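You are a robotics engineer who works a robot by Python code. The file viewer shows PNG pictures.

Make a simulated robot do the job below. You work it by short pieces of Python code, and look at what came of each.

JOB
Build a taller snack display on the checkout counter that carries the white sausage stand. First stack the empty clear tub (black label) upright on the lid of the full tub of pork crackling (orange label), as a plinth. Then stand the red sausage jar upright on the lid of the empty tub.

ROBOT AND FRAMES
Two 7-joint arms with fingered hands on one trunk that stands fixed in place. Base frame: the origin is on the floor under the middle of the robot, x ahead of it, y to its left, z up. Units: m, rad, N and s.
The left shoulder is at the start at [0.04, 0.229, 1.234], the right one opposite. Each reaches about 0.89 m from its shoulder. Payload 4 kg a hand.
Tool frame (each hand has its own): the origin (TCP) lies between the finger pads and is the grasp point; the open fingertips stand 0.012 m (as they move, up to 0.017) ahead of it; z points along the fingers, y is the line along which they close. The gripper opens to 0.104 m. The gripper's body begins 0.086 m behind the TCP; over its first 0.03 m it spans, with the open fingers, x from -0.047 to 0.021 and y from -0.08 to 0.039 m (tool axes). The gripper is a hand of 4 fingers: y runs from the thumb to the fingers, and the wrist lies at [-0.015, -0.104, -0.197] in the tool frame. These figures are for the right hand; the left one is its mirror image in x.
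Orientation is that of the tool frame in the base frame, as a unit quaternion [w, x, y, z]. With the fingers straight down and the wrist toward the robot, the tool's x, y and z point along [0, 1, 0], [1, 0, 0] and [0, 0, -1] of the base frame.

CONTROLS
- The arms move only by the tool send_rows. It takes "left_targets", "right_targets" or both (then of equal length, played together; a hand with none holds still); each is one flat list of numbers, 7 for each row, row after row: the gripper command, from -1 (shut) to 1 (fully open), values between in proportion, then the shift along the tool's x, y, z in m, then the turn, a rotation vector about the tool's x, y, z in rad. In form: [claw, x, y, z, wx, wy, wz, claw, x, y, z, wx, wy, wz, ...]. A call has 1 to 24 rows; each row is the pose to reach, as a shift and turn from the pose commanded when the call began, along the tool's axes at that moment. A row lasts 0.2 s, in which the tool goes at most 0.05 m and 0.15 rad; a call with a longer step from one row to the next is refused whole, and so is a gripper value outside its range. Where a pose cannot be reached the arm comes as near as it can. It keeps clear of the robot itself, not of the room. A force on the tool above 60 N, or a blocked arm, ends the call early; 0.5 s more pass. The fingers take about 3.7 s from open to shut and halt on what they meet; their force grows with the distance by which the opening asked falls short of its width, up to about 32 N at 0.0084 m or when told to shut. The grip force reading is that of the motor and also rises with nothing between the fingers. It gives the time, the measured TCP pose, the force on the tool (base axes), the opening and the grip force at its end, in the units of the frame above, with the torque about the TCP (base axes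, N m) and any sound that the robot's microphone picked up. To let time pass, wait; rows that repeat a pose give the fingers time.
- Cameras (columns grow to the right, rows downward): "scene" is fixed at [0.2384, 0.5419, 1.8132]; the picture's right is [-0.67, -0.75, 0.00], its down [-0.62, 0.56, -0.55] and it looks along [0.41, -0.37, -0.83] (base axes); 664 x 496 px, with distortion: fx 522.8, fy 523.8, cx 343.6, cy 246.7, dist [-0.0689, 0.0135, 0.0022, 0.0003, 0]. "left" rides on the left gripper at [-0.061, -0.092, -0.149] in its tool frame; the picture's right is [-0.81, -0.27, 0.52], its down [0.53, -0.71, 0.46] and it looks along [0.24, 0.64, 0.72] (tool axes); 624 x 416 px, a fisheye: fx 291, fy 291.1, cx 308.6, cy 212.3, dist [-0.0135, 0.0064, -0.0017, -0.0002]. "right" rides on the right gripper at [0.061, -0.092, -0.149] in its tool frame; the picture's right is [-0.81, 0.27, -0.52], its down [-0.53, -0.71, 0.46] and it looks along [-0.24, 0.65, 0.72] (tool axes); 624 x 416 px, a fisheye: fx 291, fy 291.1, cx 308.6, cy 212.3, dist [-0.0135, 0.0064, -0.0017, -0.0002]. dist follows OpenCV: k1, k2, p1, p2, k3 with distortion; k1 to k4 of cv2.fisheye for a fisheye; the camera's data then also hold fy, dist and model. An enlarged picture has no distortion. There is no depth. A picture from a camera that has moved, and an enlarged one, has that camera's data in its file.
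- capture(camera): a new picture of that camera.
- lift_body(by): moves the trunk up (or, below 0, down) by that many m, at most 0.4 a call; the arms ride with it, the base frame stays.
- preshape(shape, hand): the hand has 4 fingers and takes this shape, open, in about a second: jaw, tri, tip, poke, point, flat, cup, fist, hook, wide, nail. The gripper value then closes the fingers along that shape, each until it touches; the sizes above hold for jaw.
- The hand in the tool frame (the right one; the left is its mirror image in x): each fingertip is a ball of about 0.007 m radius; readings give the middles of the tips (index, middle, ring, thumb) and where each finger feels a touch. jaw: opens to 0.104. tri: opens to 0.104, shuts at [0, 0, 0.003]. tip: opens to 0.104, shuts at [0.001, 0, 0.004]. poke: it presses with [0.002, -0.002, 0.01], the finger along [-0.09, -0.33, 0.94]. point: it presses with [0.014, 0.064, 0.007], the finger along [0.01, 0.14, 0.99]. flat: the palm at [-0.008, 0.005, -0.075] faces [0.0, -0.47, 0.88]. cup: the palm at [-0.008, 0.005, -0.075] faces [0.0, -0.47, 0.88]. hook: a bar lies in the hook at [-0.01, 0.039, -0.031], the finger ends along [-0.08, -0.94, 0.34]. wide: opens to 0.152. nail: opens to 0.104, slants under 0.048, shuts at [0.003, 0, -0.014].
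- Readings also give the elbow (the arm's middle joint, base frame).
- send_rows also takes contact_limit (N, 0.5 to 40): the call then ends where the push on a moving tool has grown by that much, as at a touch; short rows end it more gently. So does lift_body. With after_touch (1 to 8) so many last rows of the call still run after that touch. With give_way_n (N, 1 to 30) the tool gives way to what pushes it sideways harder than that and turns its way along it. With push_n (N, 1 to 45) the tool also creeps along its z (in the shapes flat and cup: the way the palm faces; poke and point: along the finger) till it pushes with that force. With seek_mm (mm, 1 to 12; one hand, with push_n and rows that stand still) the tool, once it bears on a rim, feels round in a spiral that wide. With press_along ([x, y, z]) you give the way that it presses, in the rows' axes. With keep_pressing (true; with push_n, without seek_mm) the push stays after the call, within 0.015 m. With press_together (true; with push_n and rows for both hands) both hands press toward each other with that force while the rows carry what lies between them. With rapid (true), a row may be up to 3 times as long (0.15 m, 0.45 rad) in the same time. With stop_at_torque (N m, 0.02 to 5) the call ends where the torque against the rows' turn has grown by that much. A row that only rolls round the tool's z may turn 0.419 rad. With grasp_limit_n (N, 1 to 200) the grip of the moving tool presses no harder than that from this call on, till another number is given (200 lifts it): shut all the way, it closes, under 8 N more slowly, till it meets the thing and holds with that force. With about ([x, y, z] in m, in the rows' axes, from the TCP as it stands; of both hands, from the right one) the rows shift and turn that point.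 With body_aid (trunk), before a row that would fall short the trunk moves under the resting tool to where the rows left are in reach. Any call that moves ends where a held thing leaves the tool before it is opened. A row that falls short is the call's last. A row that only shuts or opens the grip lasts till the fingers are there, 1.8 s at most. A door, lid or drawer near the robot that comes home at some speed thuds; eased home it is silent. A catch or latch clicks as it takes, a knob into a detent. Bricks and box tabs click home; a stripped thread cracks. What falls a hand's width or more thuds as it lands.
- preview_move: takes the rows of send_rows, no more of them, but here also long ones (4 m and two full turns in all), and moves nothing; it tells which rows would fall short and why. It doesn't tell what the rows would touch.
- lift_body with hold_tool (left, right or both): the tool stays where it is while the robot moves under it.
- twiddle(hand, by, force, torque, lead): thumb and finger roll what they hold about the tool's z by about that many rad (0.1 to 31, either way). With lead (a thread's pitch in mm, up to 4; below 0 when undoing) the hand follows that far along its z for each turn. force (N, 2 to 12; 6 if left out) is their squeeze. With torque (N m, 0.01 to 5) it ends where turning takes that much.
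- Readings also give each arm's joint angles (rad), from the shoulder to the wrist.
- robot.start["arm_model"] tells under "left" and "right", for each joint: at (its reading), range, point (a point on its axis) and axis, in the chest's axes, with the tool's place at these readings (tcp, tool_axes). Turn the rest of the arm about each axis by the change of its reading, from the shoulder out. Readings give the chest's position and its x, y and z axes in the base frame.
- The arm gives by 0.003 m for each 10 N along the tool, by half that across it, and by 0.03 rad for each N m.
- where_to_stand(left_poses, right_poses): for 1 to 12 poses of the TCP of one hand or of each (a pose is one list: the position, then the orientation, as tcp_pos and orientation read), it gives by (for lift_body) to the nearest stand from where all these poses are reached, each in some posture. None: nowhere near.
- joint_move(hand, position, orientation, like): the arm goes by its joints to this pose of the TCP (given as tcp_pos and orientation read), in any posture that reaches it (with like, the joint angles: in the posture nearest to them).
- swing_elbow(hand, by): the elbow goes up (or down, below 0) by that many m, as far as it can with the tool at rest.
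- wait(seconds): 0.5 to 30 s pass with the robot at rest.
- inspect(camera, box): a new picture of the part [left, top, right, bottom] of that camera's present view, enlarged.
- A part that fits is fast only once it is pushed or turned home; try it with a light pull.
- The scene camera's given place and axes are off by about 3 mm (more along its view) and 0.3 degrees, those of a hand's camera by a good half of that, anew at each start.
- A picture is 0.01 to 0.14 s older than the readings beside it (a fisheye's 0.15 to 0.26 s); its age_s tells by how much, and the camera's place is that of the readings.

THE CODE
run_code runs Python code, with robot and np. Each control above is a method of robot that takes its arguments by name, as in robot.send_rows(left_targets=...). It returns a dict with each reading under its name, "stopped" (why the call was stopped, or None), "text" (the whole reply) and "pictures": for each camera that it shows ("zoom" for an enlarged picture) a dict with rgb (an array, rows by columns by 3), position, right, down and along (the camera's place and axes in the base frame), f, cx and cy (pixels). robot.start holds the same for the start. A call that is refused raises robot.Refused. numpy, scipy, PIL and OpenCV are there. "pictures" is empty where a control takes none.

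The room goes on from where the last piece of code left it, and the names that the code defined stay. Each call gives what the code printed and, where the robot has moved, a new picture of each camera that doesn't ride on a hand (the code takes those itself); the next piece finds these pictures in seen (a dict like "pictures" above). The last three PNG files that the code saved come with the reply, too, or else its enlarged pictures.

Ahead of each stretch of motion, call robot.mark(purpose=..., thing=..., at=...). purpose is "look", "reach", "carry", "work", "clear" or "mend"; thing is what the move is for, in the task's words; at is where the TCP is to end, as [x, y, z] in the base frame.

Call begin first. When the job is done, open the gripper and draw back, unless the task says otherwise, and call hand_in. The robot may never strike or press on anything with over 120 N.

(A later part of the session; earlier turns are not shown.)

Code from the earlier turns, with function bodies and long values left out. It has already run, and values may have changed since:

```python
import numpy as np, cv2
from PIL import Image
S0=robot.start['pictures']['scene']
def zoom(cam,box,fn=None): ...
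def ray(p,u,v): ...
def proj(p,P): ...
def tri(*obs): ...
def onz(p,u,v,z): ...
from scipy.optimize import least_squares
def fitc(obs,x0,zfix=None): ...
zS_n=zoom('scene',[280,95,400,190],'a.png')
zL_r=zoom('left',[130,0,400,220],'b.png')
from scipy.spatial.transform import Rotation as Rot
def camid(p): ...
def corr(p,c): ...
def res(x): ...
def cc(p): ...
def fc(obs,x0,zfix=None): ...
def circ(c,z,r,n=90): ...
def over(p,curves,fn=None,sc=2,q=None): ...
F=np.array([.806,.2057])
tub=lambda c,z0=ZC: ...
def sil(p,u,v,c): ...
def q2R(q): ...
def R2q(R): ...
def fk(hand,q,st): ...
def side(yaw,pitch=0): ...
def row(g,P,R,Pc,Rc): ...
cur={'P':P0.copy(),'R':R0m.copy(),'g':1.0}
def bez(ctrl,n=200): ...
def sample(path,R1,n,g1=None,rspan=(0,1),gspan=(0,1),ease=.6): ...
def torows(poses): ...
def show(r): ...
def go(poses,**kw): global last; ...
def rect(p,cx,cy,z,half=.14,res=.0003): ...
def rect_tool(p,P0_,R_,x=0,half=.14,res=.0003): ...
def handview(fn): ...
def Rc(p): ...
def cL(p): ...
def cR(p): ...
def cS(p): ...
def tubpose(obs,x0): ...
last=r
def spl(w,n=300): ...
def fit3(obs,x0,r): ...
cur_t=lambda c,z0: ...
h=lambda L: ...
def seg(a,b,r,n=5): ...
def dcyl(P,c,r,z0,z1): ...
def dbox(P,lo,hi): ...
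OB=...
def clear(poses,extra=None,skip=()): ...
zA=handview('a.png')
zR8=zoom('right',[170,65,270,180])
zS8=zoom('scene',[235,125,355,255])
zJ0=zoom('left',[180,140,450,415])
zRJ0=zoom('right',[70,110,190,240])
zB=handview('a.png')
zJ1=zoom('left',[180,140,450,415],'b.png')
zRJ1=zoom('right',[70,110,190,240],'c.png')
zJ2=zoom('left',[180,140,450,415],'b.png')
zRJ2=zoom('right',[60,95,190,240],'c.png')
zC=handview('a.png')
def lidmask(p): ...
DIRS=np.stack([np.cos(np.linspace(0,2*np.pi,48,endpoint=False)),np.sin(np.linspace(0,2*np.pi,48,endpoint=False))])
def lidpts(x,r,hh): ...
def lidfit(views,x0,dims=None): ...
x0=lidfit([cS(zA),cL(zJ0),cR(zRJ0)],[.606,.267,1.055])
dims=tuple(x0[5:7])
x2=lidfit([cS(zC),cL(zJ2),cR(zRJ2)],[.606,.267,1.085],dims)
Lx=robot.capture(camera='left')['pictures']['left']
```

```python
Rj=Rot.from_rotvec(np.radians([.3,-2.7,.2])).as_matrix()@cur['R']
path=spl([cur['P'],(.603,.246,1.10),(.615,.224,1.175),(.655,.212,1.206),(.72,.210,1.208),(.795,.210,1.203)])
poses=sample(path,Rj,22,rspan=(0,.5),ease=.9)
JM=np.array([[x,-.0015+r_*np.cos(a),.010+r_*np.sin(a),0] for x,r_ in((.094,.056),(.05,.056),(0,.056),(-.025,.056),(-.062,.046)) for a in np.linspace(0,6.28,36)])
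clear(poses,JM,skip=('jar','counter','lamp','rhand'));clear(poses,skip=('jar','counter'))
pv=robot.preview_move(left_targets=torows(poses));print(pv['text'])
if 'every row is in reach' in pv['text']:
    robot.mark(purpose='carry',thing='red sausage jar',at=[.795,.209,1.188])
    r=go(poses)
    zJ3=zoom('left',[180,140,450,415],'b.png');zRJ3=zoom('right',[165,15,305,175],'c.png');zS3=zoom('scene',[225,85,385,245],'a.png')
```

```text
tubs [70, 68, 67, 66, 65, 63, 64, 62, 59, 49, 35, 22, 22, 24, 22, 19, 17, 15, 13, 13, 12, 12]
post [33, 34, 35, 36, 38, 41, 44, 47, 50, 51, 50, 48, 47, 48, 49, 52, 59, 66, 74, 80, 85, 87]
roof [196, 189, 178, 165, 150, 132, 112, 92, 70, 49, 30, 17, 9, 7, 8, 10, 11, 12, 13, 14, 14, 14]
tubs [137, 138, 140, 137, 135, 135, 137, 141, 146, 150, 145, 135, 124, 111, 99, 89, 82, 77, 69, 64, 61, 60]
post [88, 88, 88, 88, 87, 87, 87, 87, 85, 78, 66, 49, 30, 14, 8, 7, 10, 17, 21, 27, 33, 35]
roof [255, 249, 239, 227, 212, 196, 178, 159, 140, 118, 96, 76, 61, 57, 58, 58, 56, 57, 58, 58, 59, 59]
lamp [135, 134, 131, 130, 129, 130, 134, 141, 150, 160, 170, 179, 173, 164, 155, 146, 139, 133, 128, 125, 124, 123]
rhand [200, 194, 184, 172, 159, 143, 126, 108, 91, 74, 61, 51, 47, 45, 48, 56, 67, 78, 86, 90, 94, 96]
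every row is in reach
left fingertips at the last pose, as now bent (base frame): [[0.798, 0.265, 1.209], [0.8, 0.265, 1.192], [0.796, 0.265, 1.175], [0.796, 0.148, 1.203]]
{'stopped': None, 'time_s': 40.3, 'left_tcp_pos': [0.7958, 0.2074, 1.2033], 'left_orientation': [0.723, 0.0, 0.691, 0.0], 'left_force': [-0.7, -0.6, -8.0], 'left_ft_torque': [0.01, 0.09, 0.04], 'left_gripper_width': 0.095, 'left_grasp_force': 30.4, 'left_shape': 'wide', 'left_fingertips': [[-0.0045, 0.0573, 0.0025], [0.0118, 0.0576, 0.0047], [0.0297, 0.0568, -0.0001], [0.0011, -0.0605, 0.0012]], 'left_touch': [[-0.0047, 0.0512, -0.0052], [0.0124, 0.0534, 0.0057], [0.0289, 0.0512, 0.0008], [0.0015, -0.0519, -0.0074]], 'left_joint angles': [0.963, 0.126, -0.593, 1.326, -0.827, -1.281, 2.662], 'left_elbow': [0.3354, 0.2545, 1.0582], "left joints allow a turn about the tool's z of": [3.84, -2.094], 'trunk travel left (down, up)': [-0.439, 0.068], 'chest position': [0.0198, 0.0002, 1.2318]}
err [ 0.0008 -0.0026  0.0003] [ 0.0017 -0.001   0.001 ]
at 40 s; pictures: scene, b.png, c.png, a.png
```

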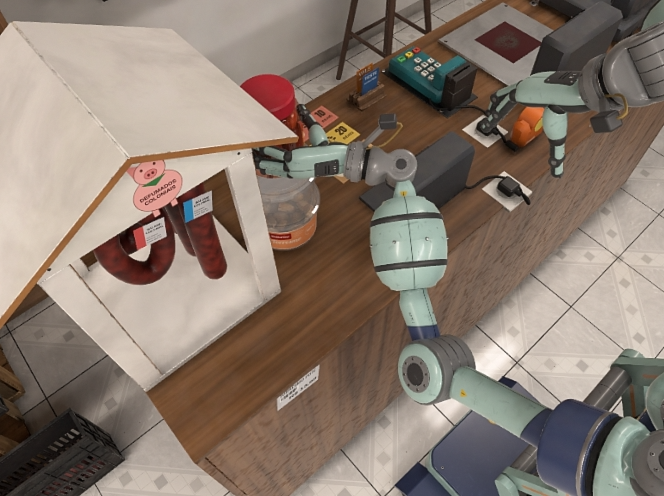

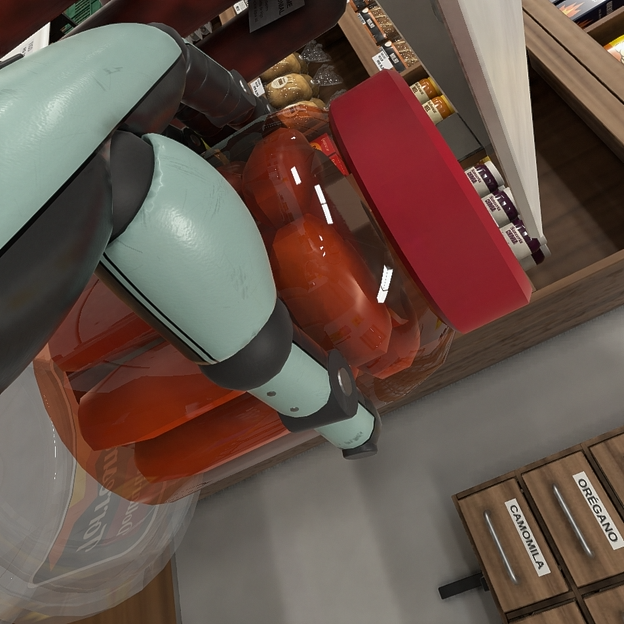

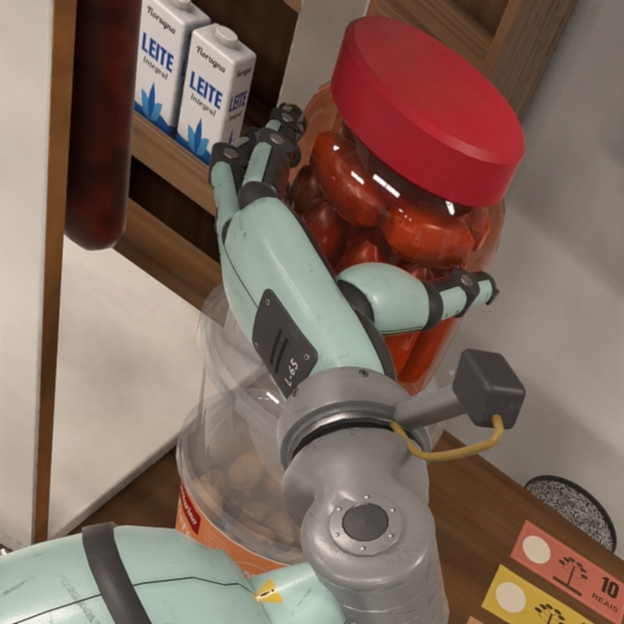

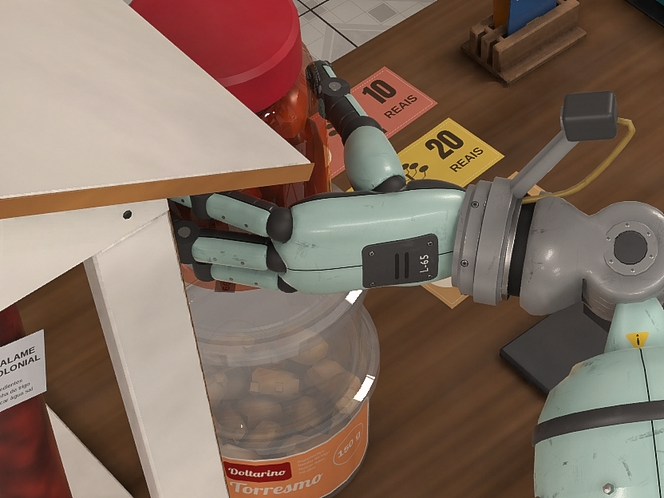

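```python
x3=lidfit([cL(zJ3),cR(zRJ3)],[.805,.207,1.265],dims)
T2=np.array([.8045,.2075])
zJ4=zoom('left',[140,140,450,415])
jar=lambda c,z0:[circ(c,z0+.005,.053,120),circ(c,z0+.152,.0452,120),circ(c,z0+.130,.0452,120)]
over(zJ4,jar(T2,1.110)+[circ(T2,1.094,.0765,200)],'a.png',2,q=cL(zJ4))
over(zRJ3,jar(T2,1.110)+[circ(T2,1.094,.0765,200)],'b.png',2,q=cR(zRJ3))
```

```text
[0.8052 0.2067 1.2629] [ 0.9  -1.48] [] 2.38
at 40 s; pictures: a.png, b.png
```

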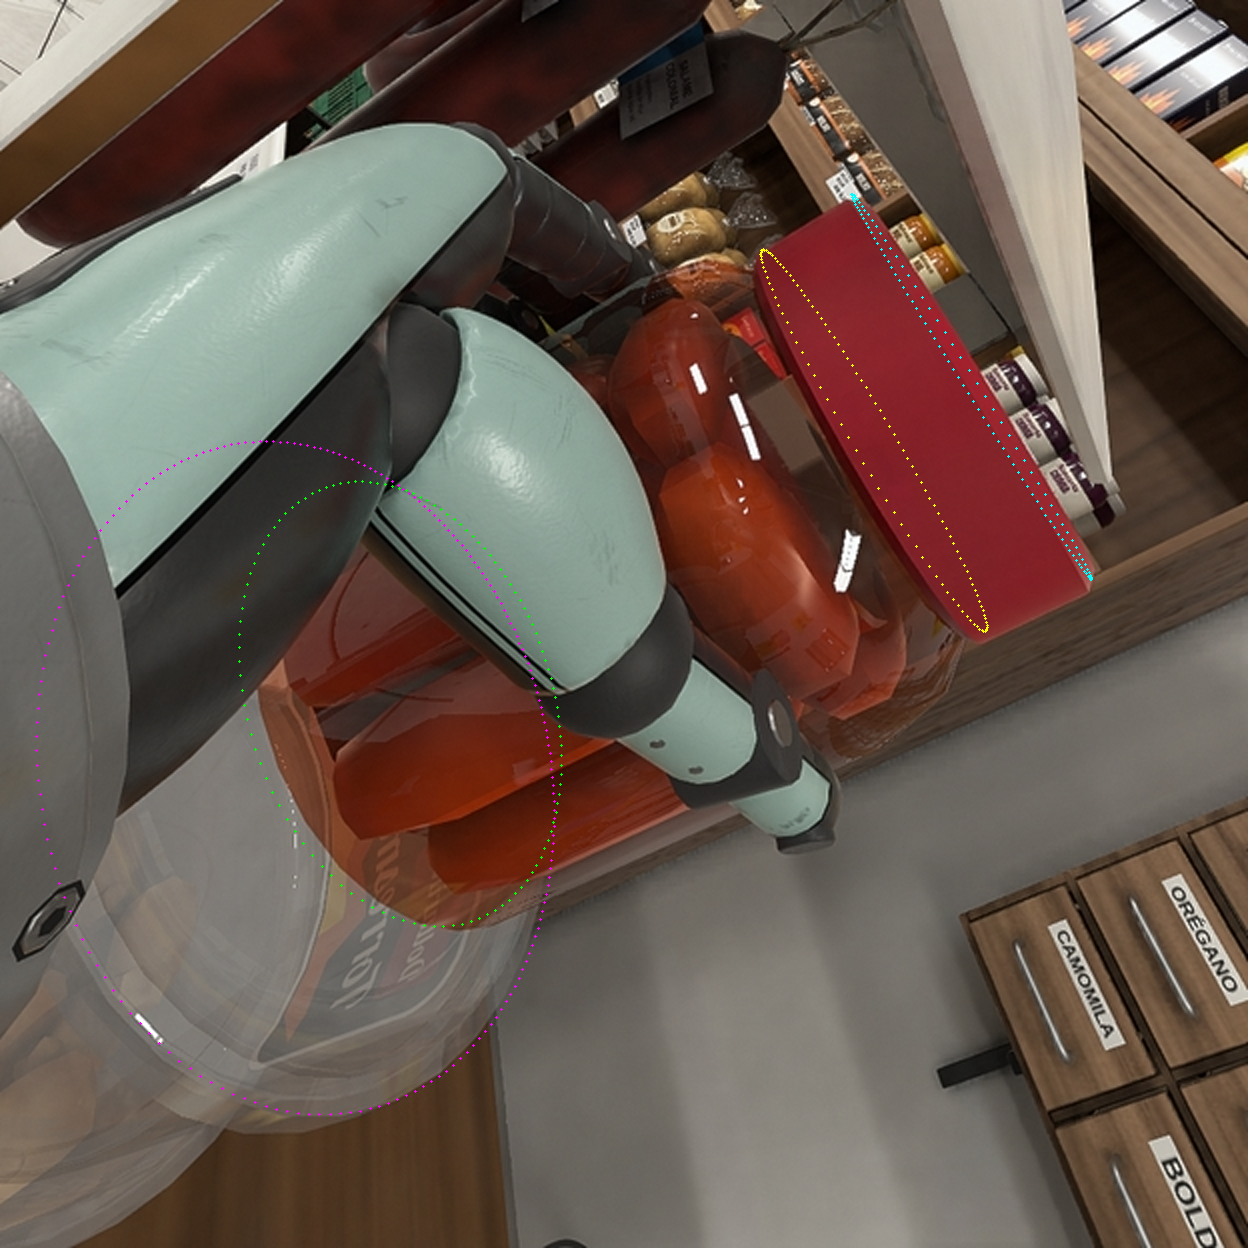

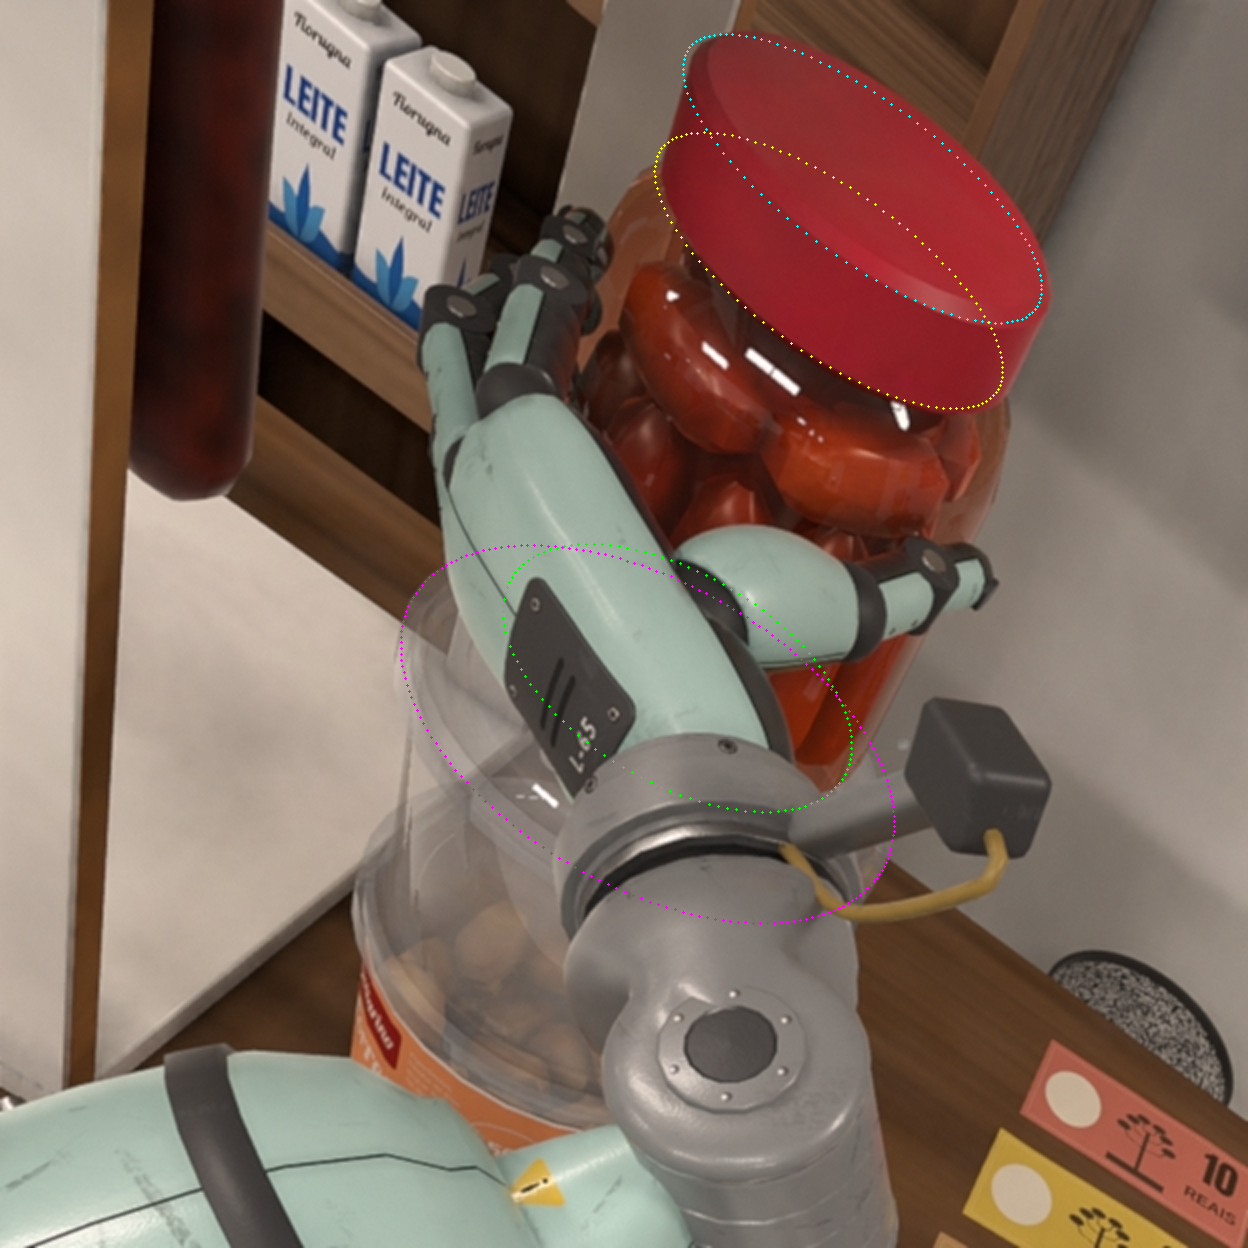

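```python
A=cur['P'].copy();Rk=cur['R'].copy()
poses=[(-1,A+np.array([0,0,-d/1000]),Rk) for d in (3,7,10,12,13.5,15,16,17,18,19,20,21)]
r=go(poses,contact_limit=7)
zJ5=zoom('left',[140,140,450,415]);zRJ5=zoom('right',[165,15,305,175])
over(zJ5,jar(T2,1.095)+[circ(T2,1.094,.0765,200)],'a.png',2,q=cL(zJ5))
over(zRJ5,jar(T2,1.095)+[circ(T2,1.094,.0765,200)],'b.png',2,q=cR(zRJ5))
x4=lidfit([cL(zJ5),cR(zRJ5)],[.805,.207,1.25],dims)
```

```text
{'stopped': "stopped in row 12 (left hand): the force on the tool changed by as much as was asked; the commanded pose now lies on the row's line, as far along as the tool got", 'time_s': 43.3, 'left_tcp_pos': [0.7936, 0.2087, 1.1867], 'left_orientation': [0.723, 0.001, 0.691, 0.001], 'left_force': [0.3, 0.5, -2.1], 'left_ft_torque': [0.06, 0.14, 0.02], 'left_gripper_width': 0.0959, 'left_grasp_force': 29.7, 'left_shape': 'wide', 'left_fingertips': [[-0.0049, 0.0569, 0.0036], [0.0116, 0.056, 0.0048], [0.0285, 0.0559, 0.0012], [0.0003, -0.0591, 0.0005]], 'left_touch': [[-0.0062, 0.0501, -0.0065], [0.0121, 0.052, 0.0055], [0.0279, 0.0511, 0.0013], [-0.0008, -0.0534, -0.0074]], 'left_joint angles': [0.935, 0.127, -0.595, 1.321, -0.85, -1.269, 2.688], 'left_elbow': [0.3325, 0.2561, 1.0462], "left joints allow a turn about the tool's z of": [4.014, -2.269], 'trunk travel left (down, up)': [-0.438, 0.069], 'chest position': [0.0169, 0.0012, 1.2331], 'stopped in row 12 (left hand)': "the force on the tool changed by as much as was asked; the commanded pose now lies on the row's line, as far along as the tool got"}
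err [-0.0014 -0.0013  0.0047] [ 0.0045 -0.001   0.001 ]
[0.8038 0.2069 1.2493] [ 0.5  -1.43] [] 1.64
at 43 s; pictures: scene, a.png, b.png
```

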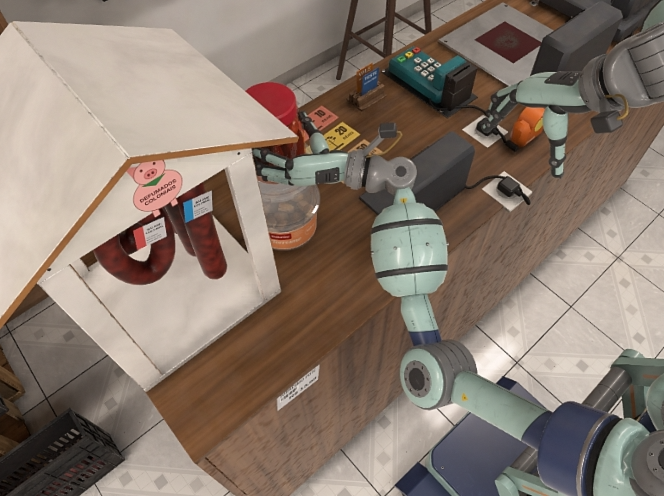

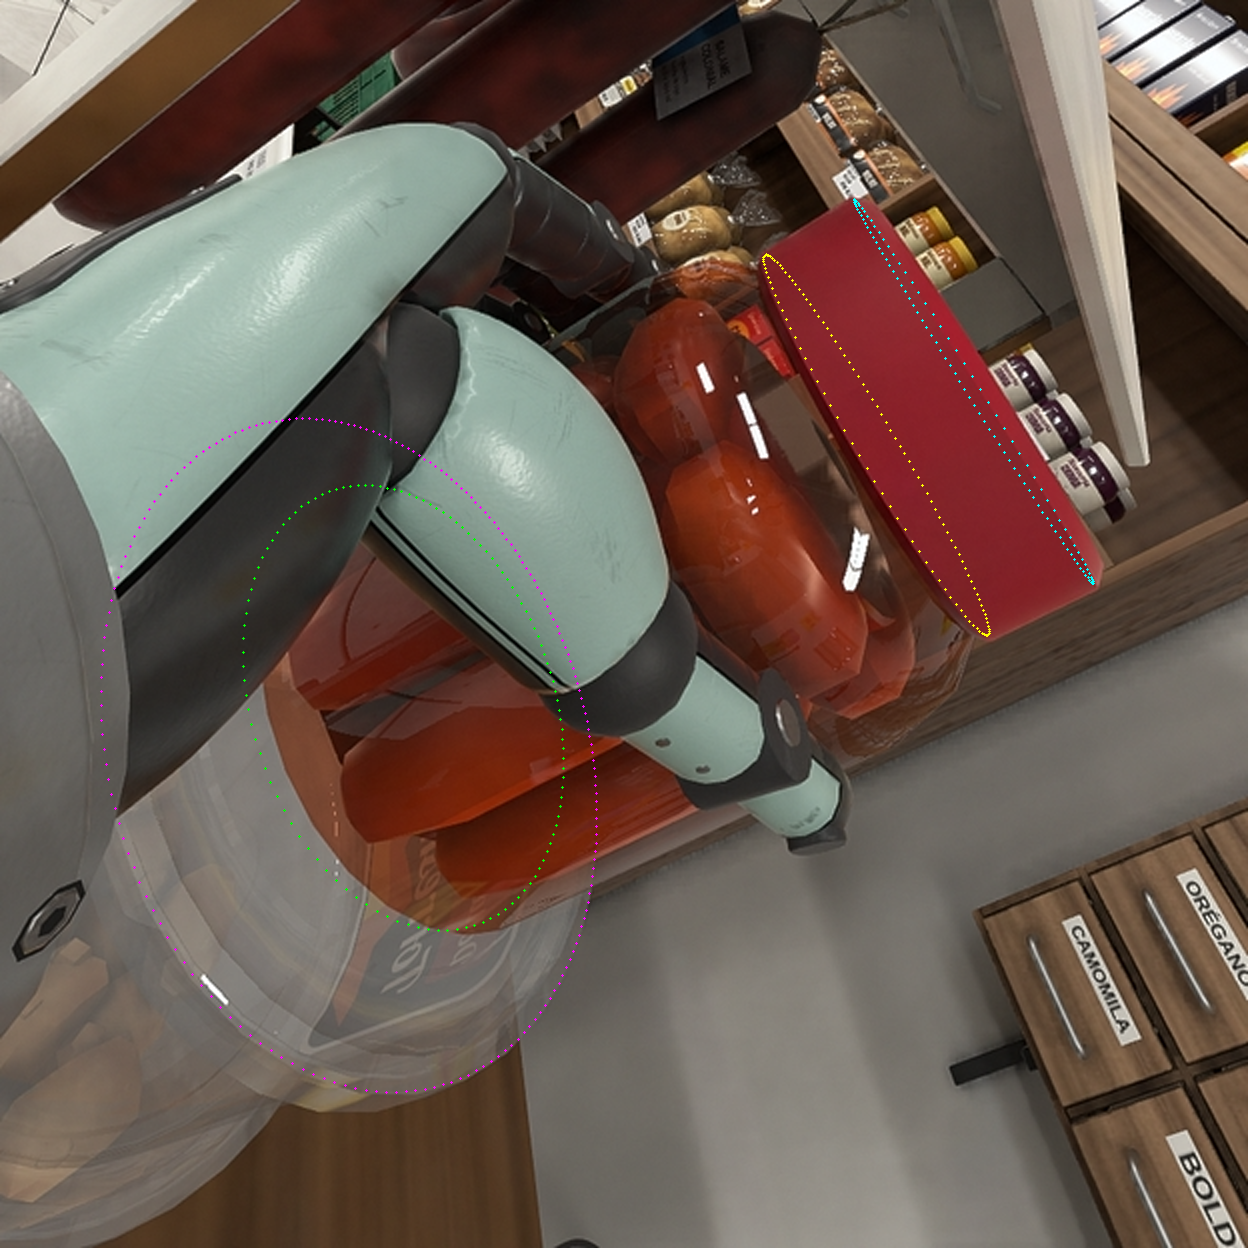

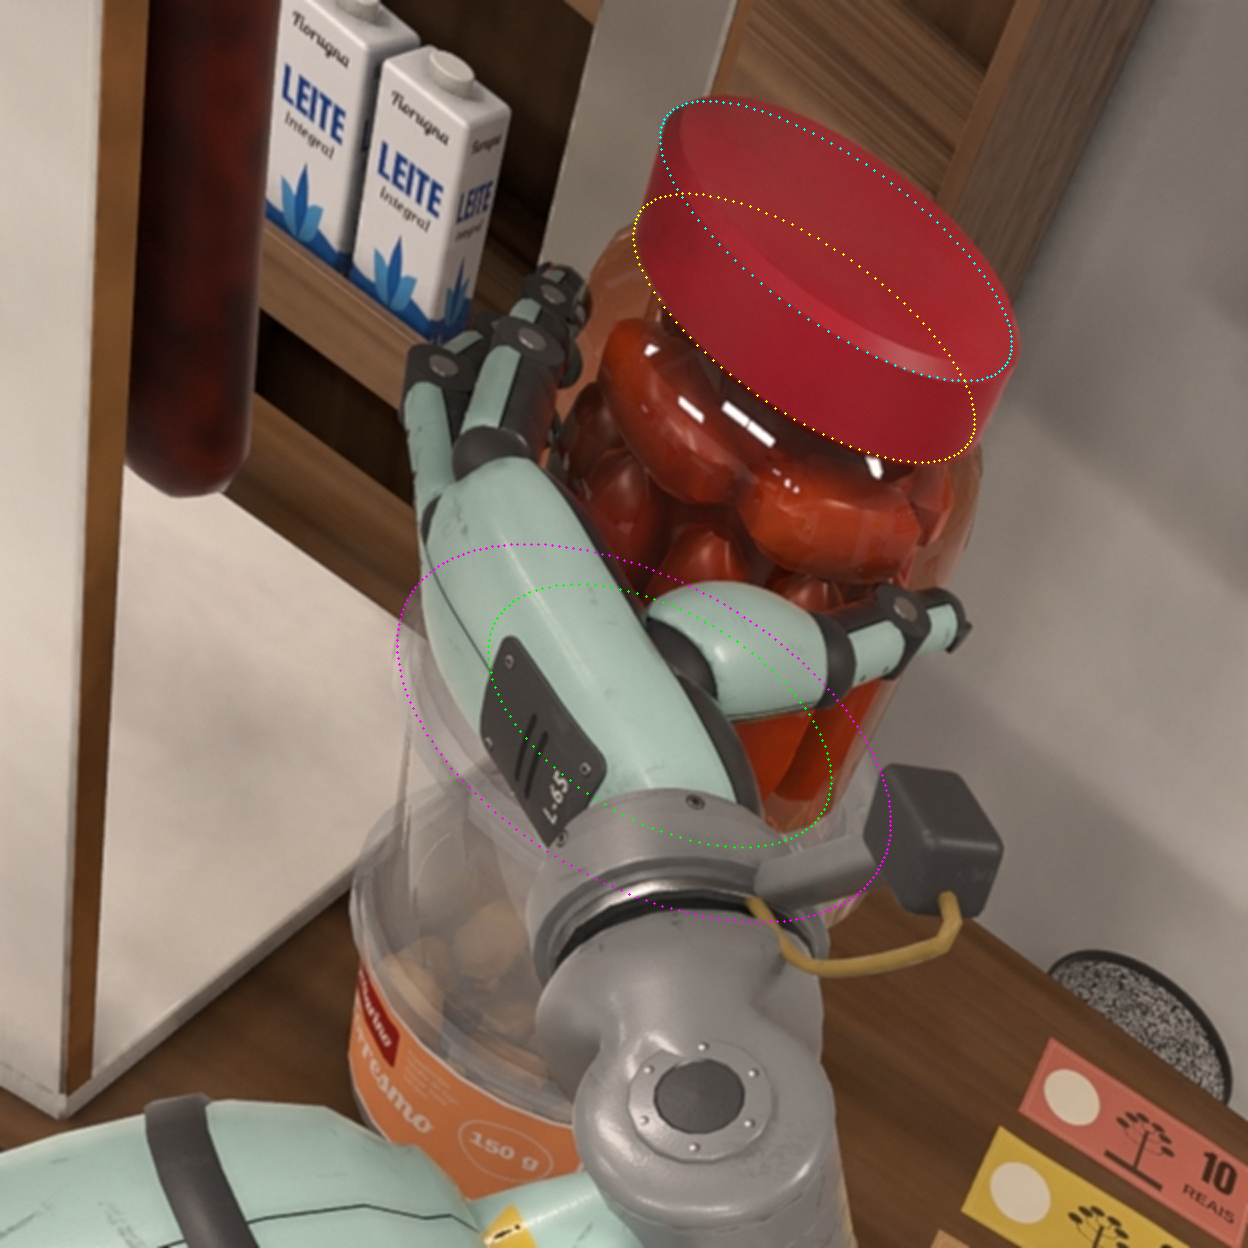

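```python
OB['jar']=lambda P:np.minimum(dcyl(P,T2,.0565,1.095,1.215),dcyl(P,T2,.046,1.215,1.25))
save=dict(cur);cur['g']=1.0
out=[(1.0,cur['P'],cur['R'])]+sample(spl([cur['P'],(.755,.200,1.185),(.69,.196,1.178),(.63,.202,1.168),(.57,.215,1.155)]),side(0),13,ease=.9)
cur.update(save);clear(out,skip=('counter',))
pv=robot.preview_move(left_targets=torows(out));print(pv['text'])
if 'every row is in reach' in pv['text']:
    robot.mark(purpose='clear',thing='red sausage jar',at=out[-1][1].tolist())
    r=go(out)
    zRf=zoom('right',[160,15,305,185],'a.png');zSf=zoom('scene',[200,70,400,260],'b.png')
    Lf=robot.capture(camera='left')['pictures']['left'];Image.fromarray(Lf['rgb']).save('c.png')
```

```text
jar [9, 13, 23, 30, 41, 58, 79, 102, 125, 147, 167, 181, 190, 195]
tubs [45, 47, 52, 57, 60, 67, 80, 97, 116, 135, 153, 168, 179, 184]
post [35, 32, 27, 25, 20, 21, 24, 35, 54, 73, 91, 106, 117, 122]
roof [75, 75, 76, 77, 79, 84, 88, 93, 102, 115, 129, 141, 150, 154]
lamp [108, 108, 109, 113, 118, 124, 133, 142, 146, 144, 146, 149, 152, 154]
rhand [106, 101, 91, 77, 61, 48, 42, 44, 49, 54, 59, 64, 67, 69]
every row is in reach
left fingertips at the last pose, as now bent (base frame): [[0.574, 0.271, 1.159], [0.576, 0.27, 1.142], [0.572, 0.27, 1.126], [0.572, 0.154, 1.154]]
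{'stopped': None, 'time_s': 48.9, 'left_tcp_pos': [0.5723, 0.2137, 1.1568], 'left_orientation': [0.709, -0.002, 0.706, 0.0], 'left_force': [-0.4, -0.3, -0.2], 'left_ft_torque': [-0.03, 0.01, -0.01], 'left_gripper_width': 0.1516, 'left_grasp_force': 0.1, 'left_shape': 'wide', 'left_fingertips': [[-0.0058, 0.0825, -0.0146], [0.0109, 0.083, -0.0118], [0.0263, 0.0827, -0.017], [0.0001, -0.0832, -0.0148]], 'left_joint angles': [0.487, 0.302, -0.648, 2.208, -0.935, -1.656, 2.409], 'left_elbow': [0.2161, 0.3106, 0.9475], "left joints allow a turn about the tool's z of": [6.283, -1.92], 'trunk travel left (down, up)': [-0.438, 0.069], 'chest position': [0.0165, 0.0009, 1.2337]}
err [ 0.0023 -0.0013  0.0018] [-0.0028 -0.0042  0.0028]
at 49 s; pictures: scene, a.png, b.png, c.png
```

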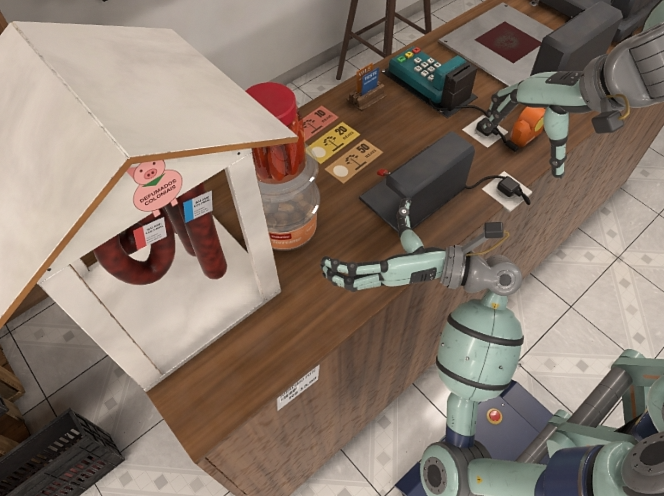

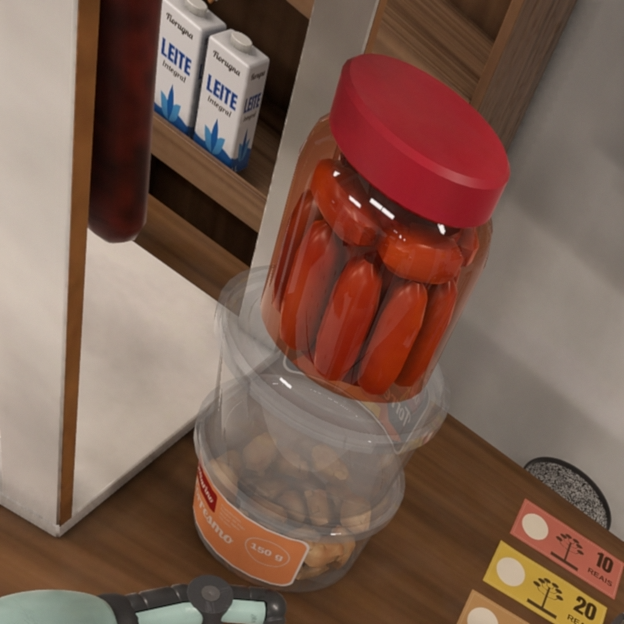

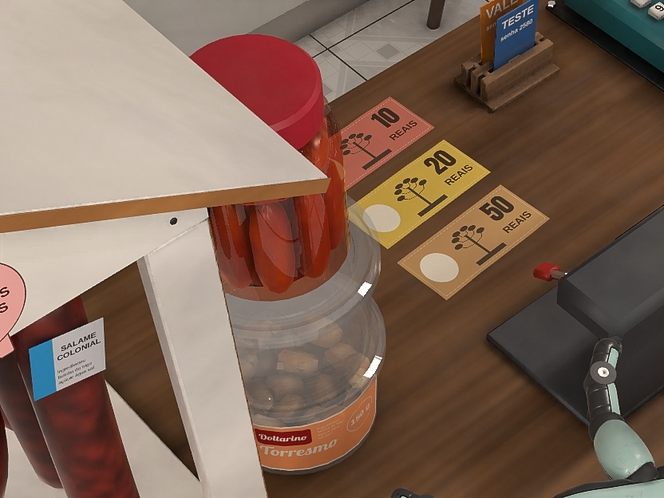

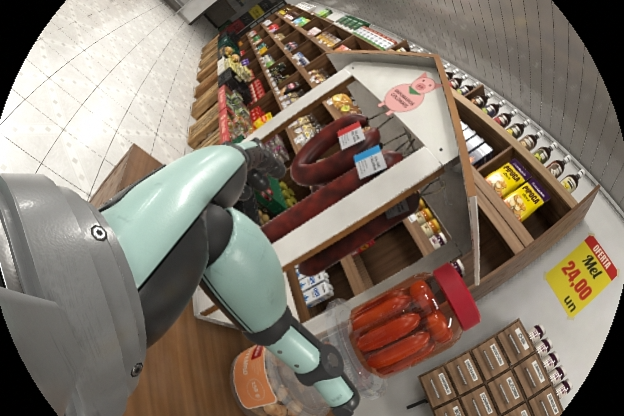

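```python
zLf=zoom('left',[330,250,495,390]);zRf=zoom('right',[160,15,305,185])
xf=lidfit([cL(zLf),cR(zRf)],[.805,.207,1.25],dims)
over(zRf,jar(T2,1.095)+[circ(T2,1.094,.0765,200),circ(F,.9965,.0765,200)],'a.png',2,q=cR(zRf))
Image.fromarray(cv2.absdiff(S0['rgb'],robot.capture(camera='scene')['pictures']['scene']['rgb'])).save('b.png')
```

```text
[0.8056 0.2079 1.2483] [ 0.19 -1.57] [] 1.32
at 49 s; pictures: a.png, b.png
```

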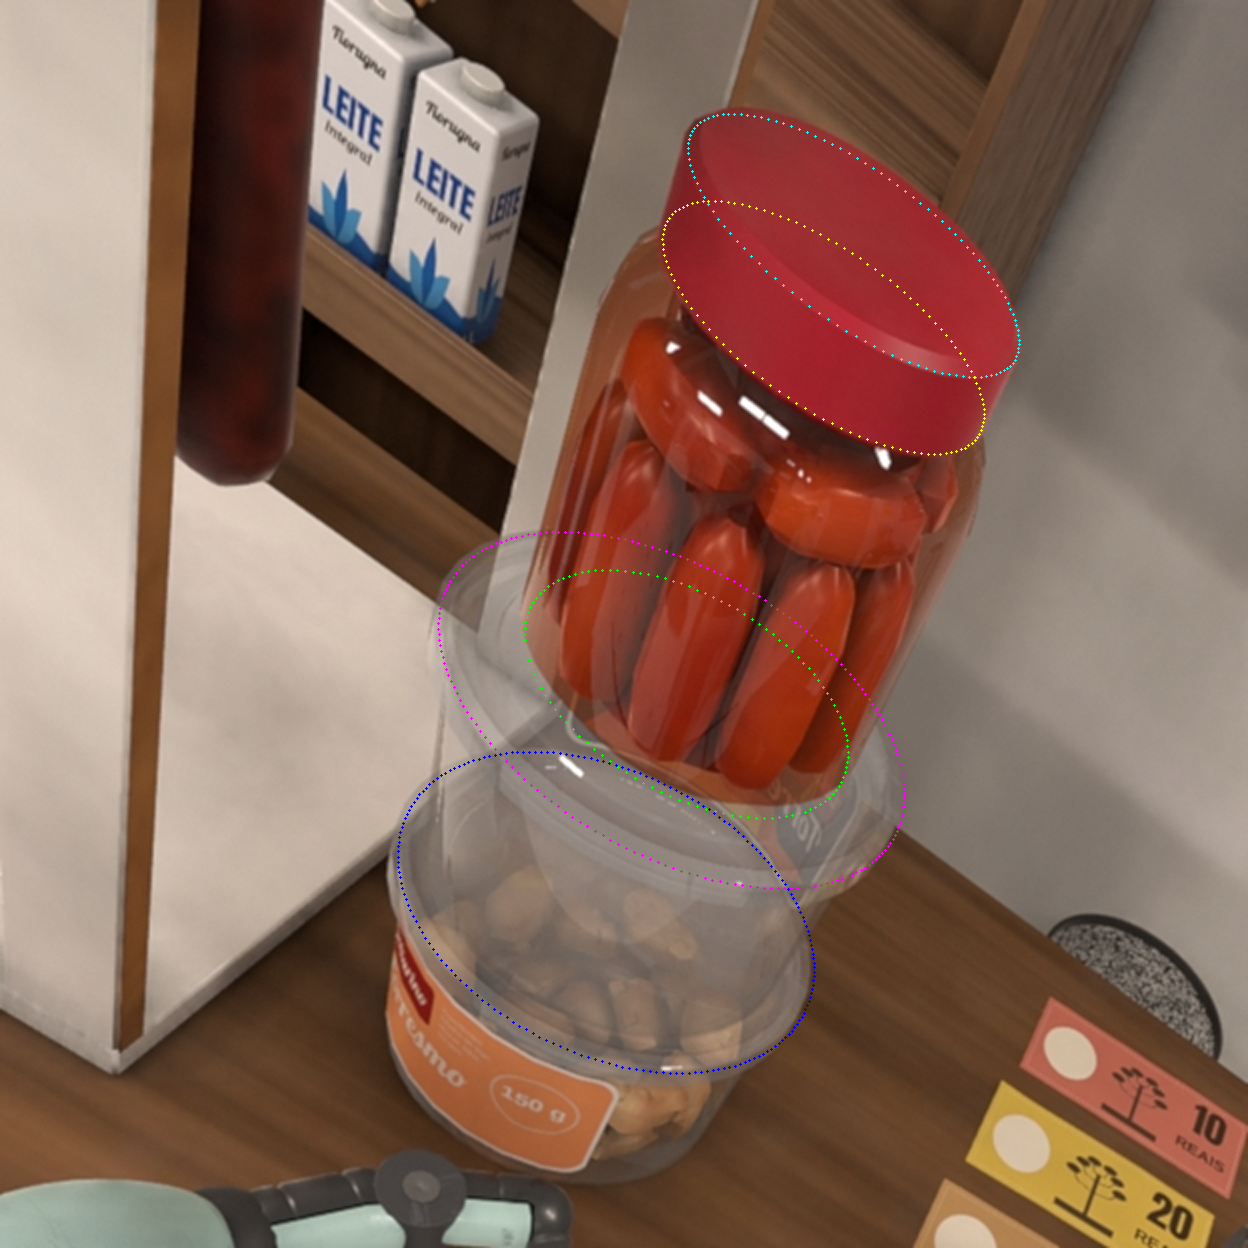

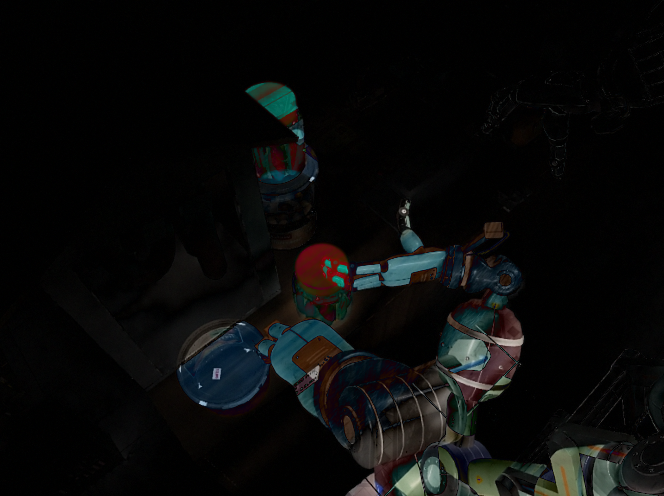

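Request:
hand_in()

```text
Handed in.
```

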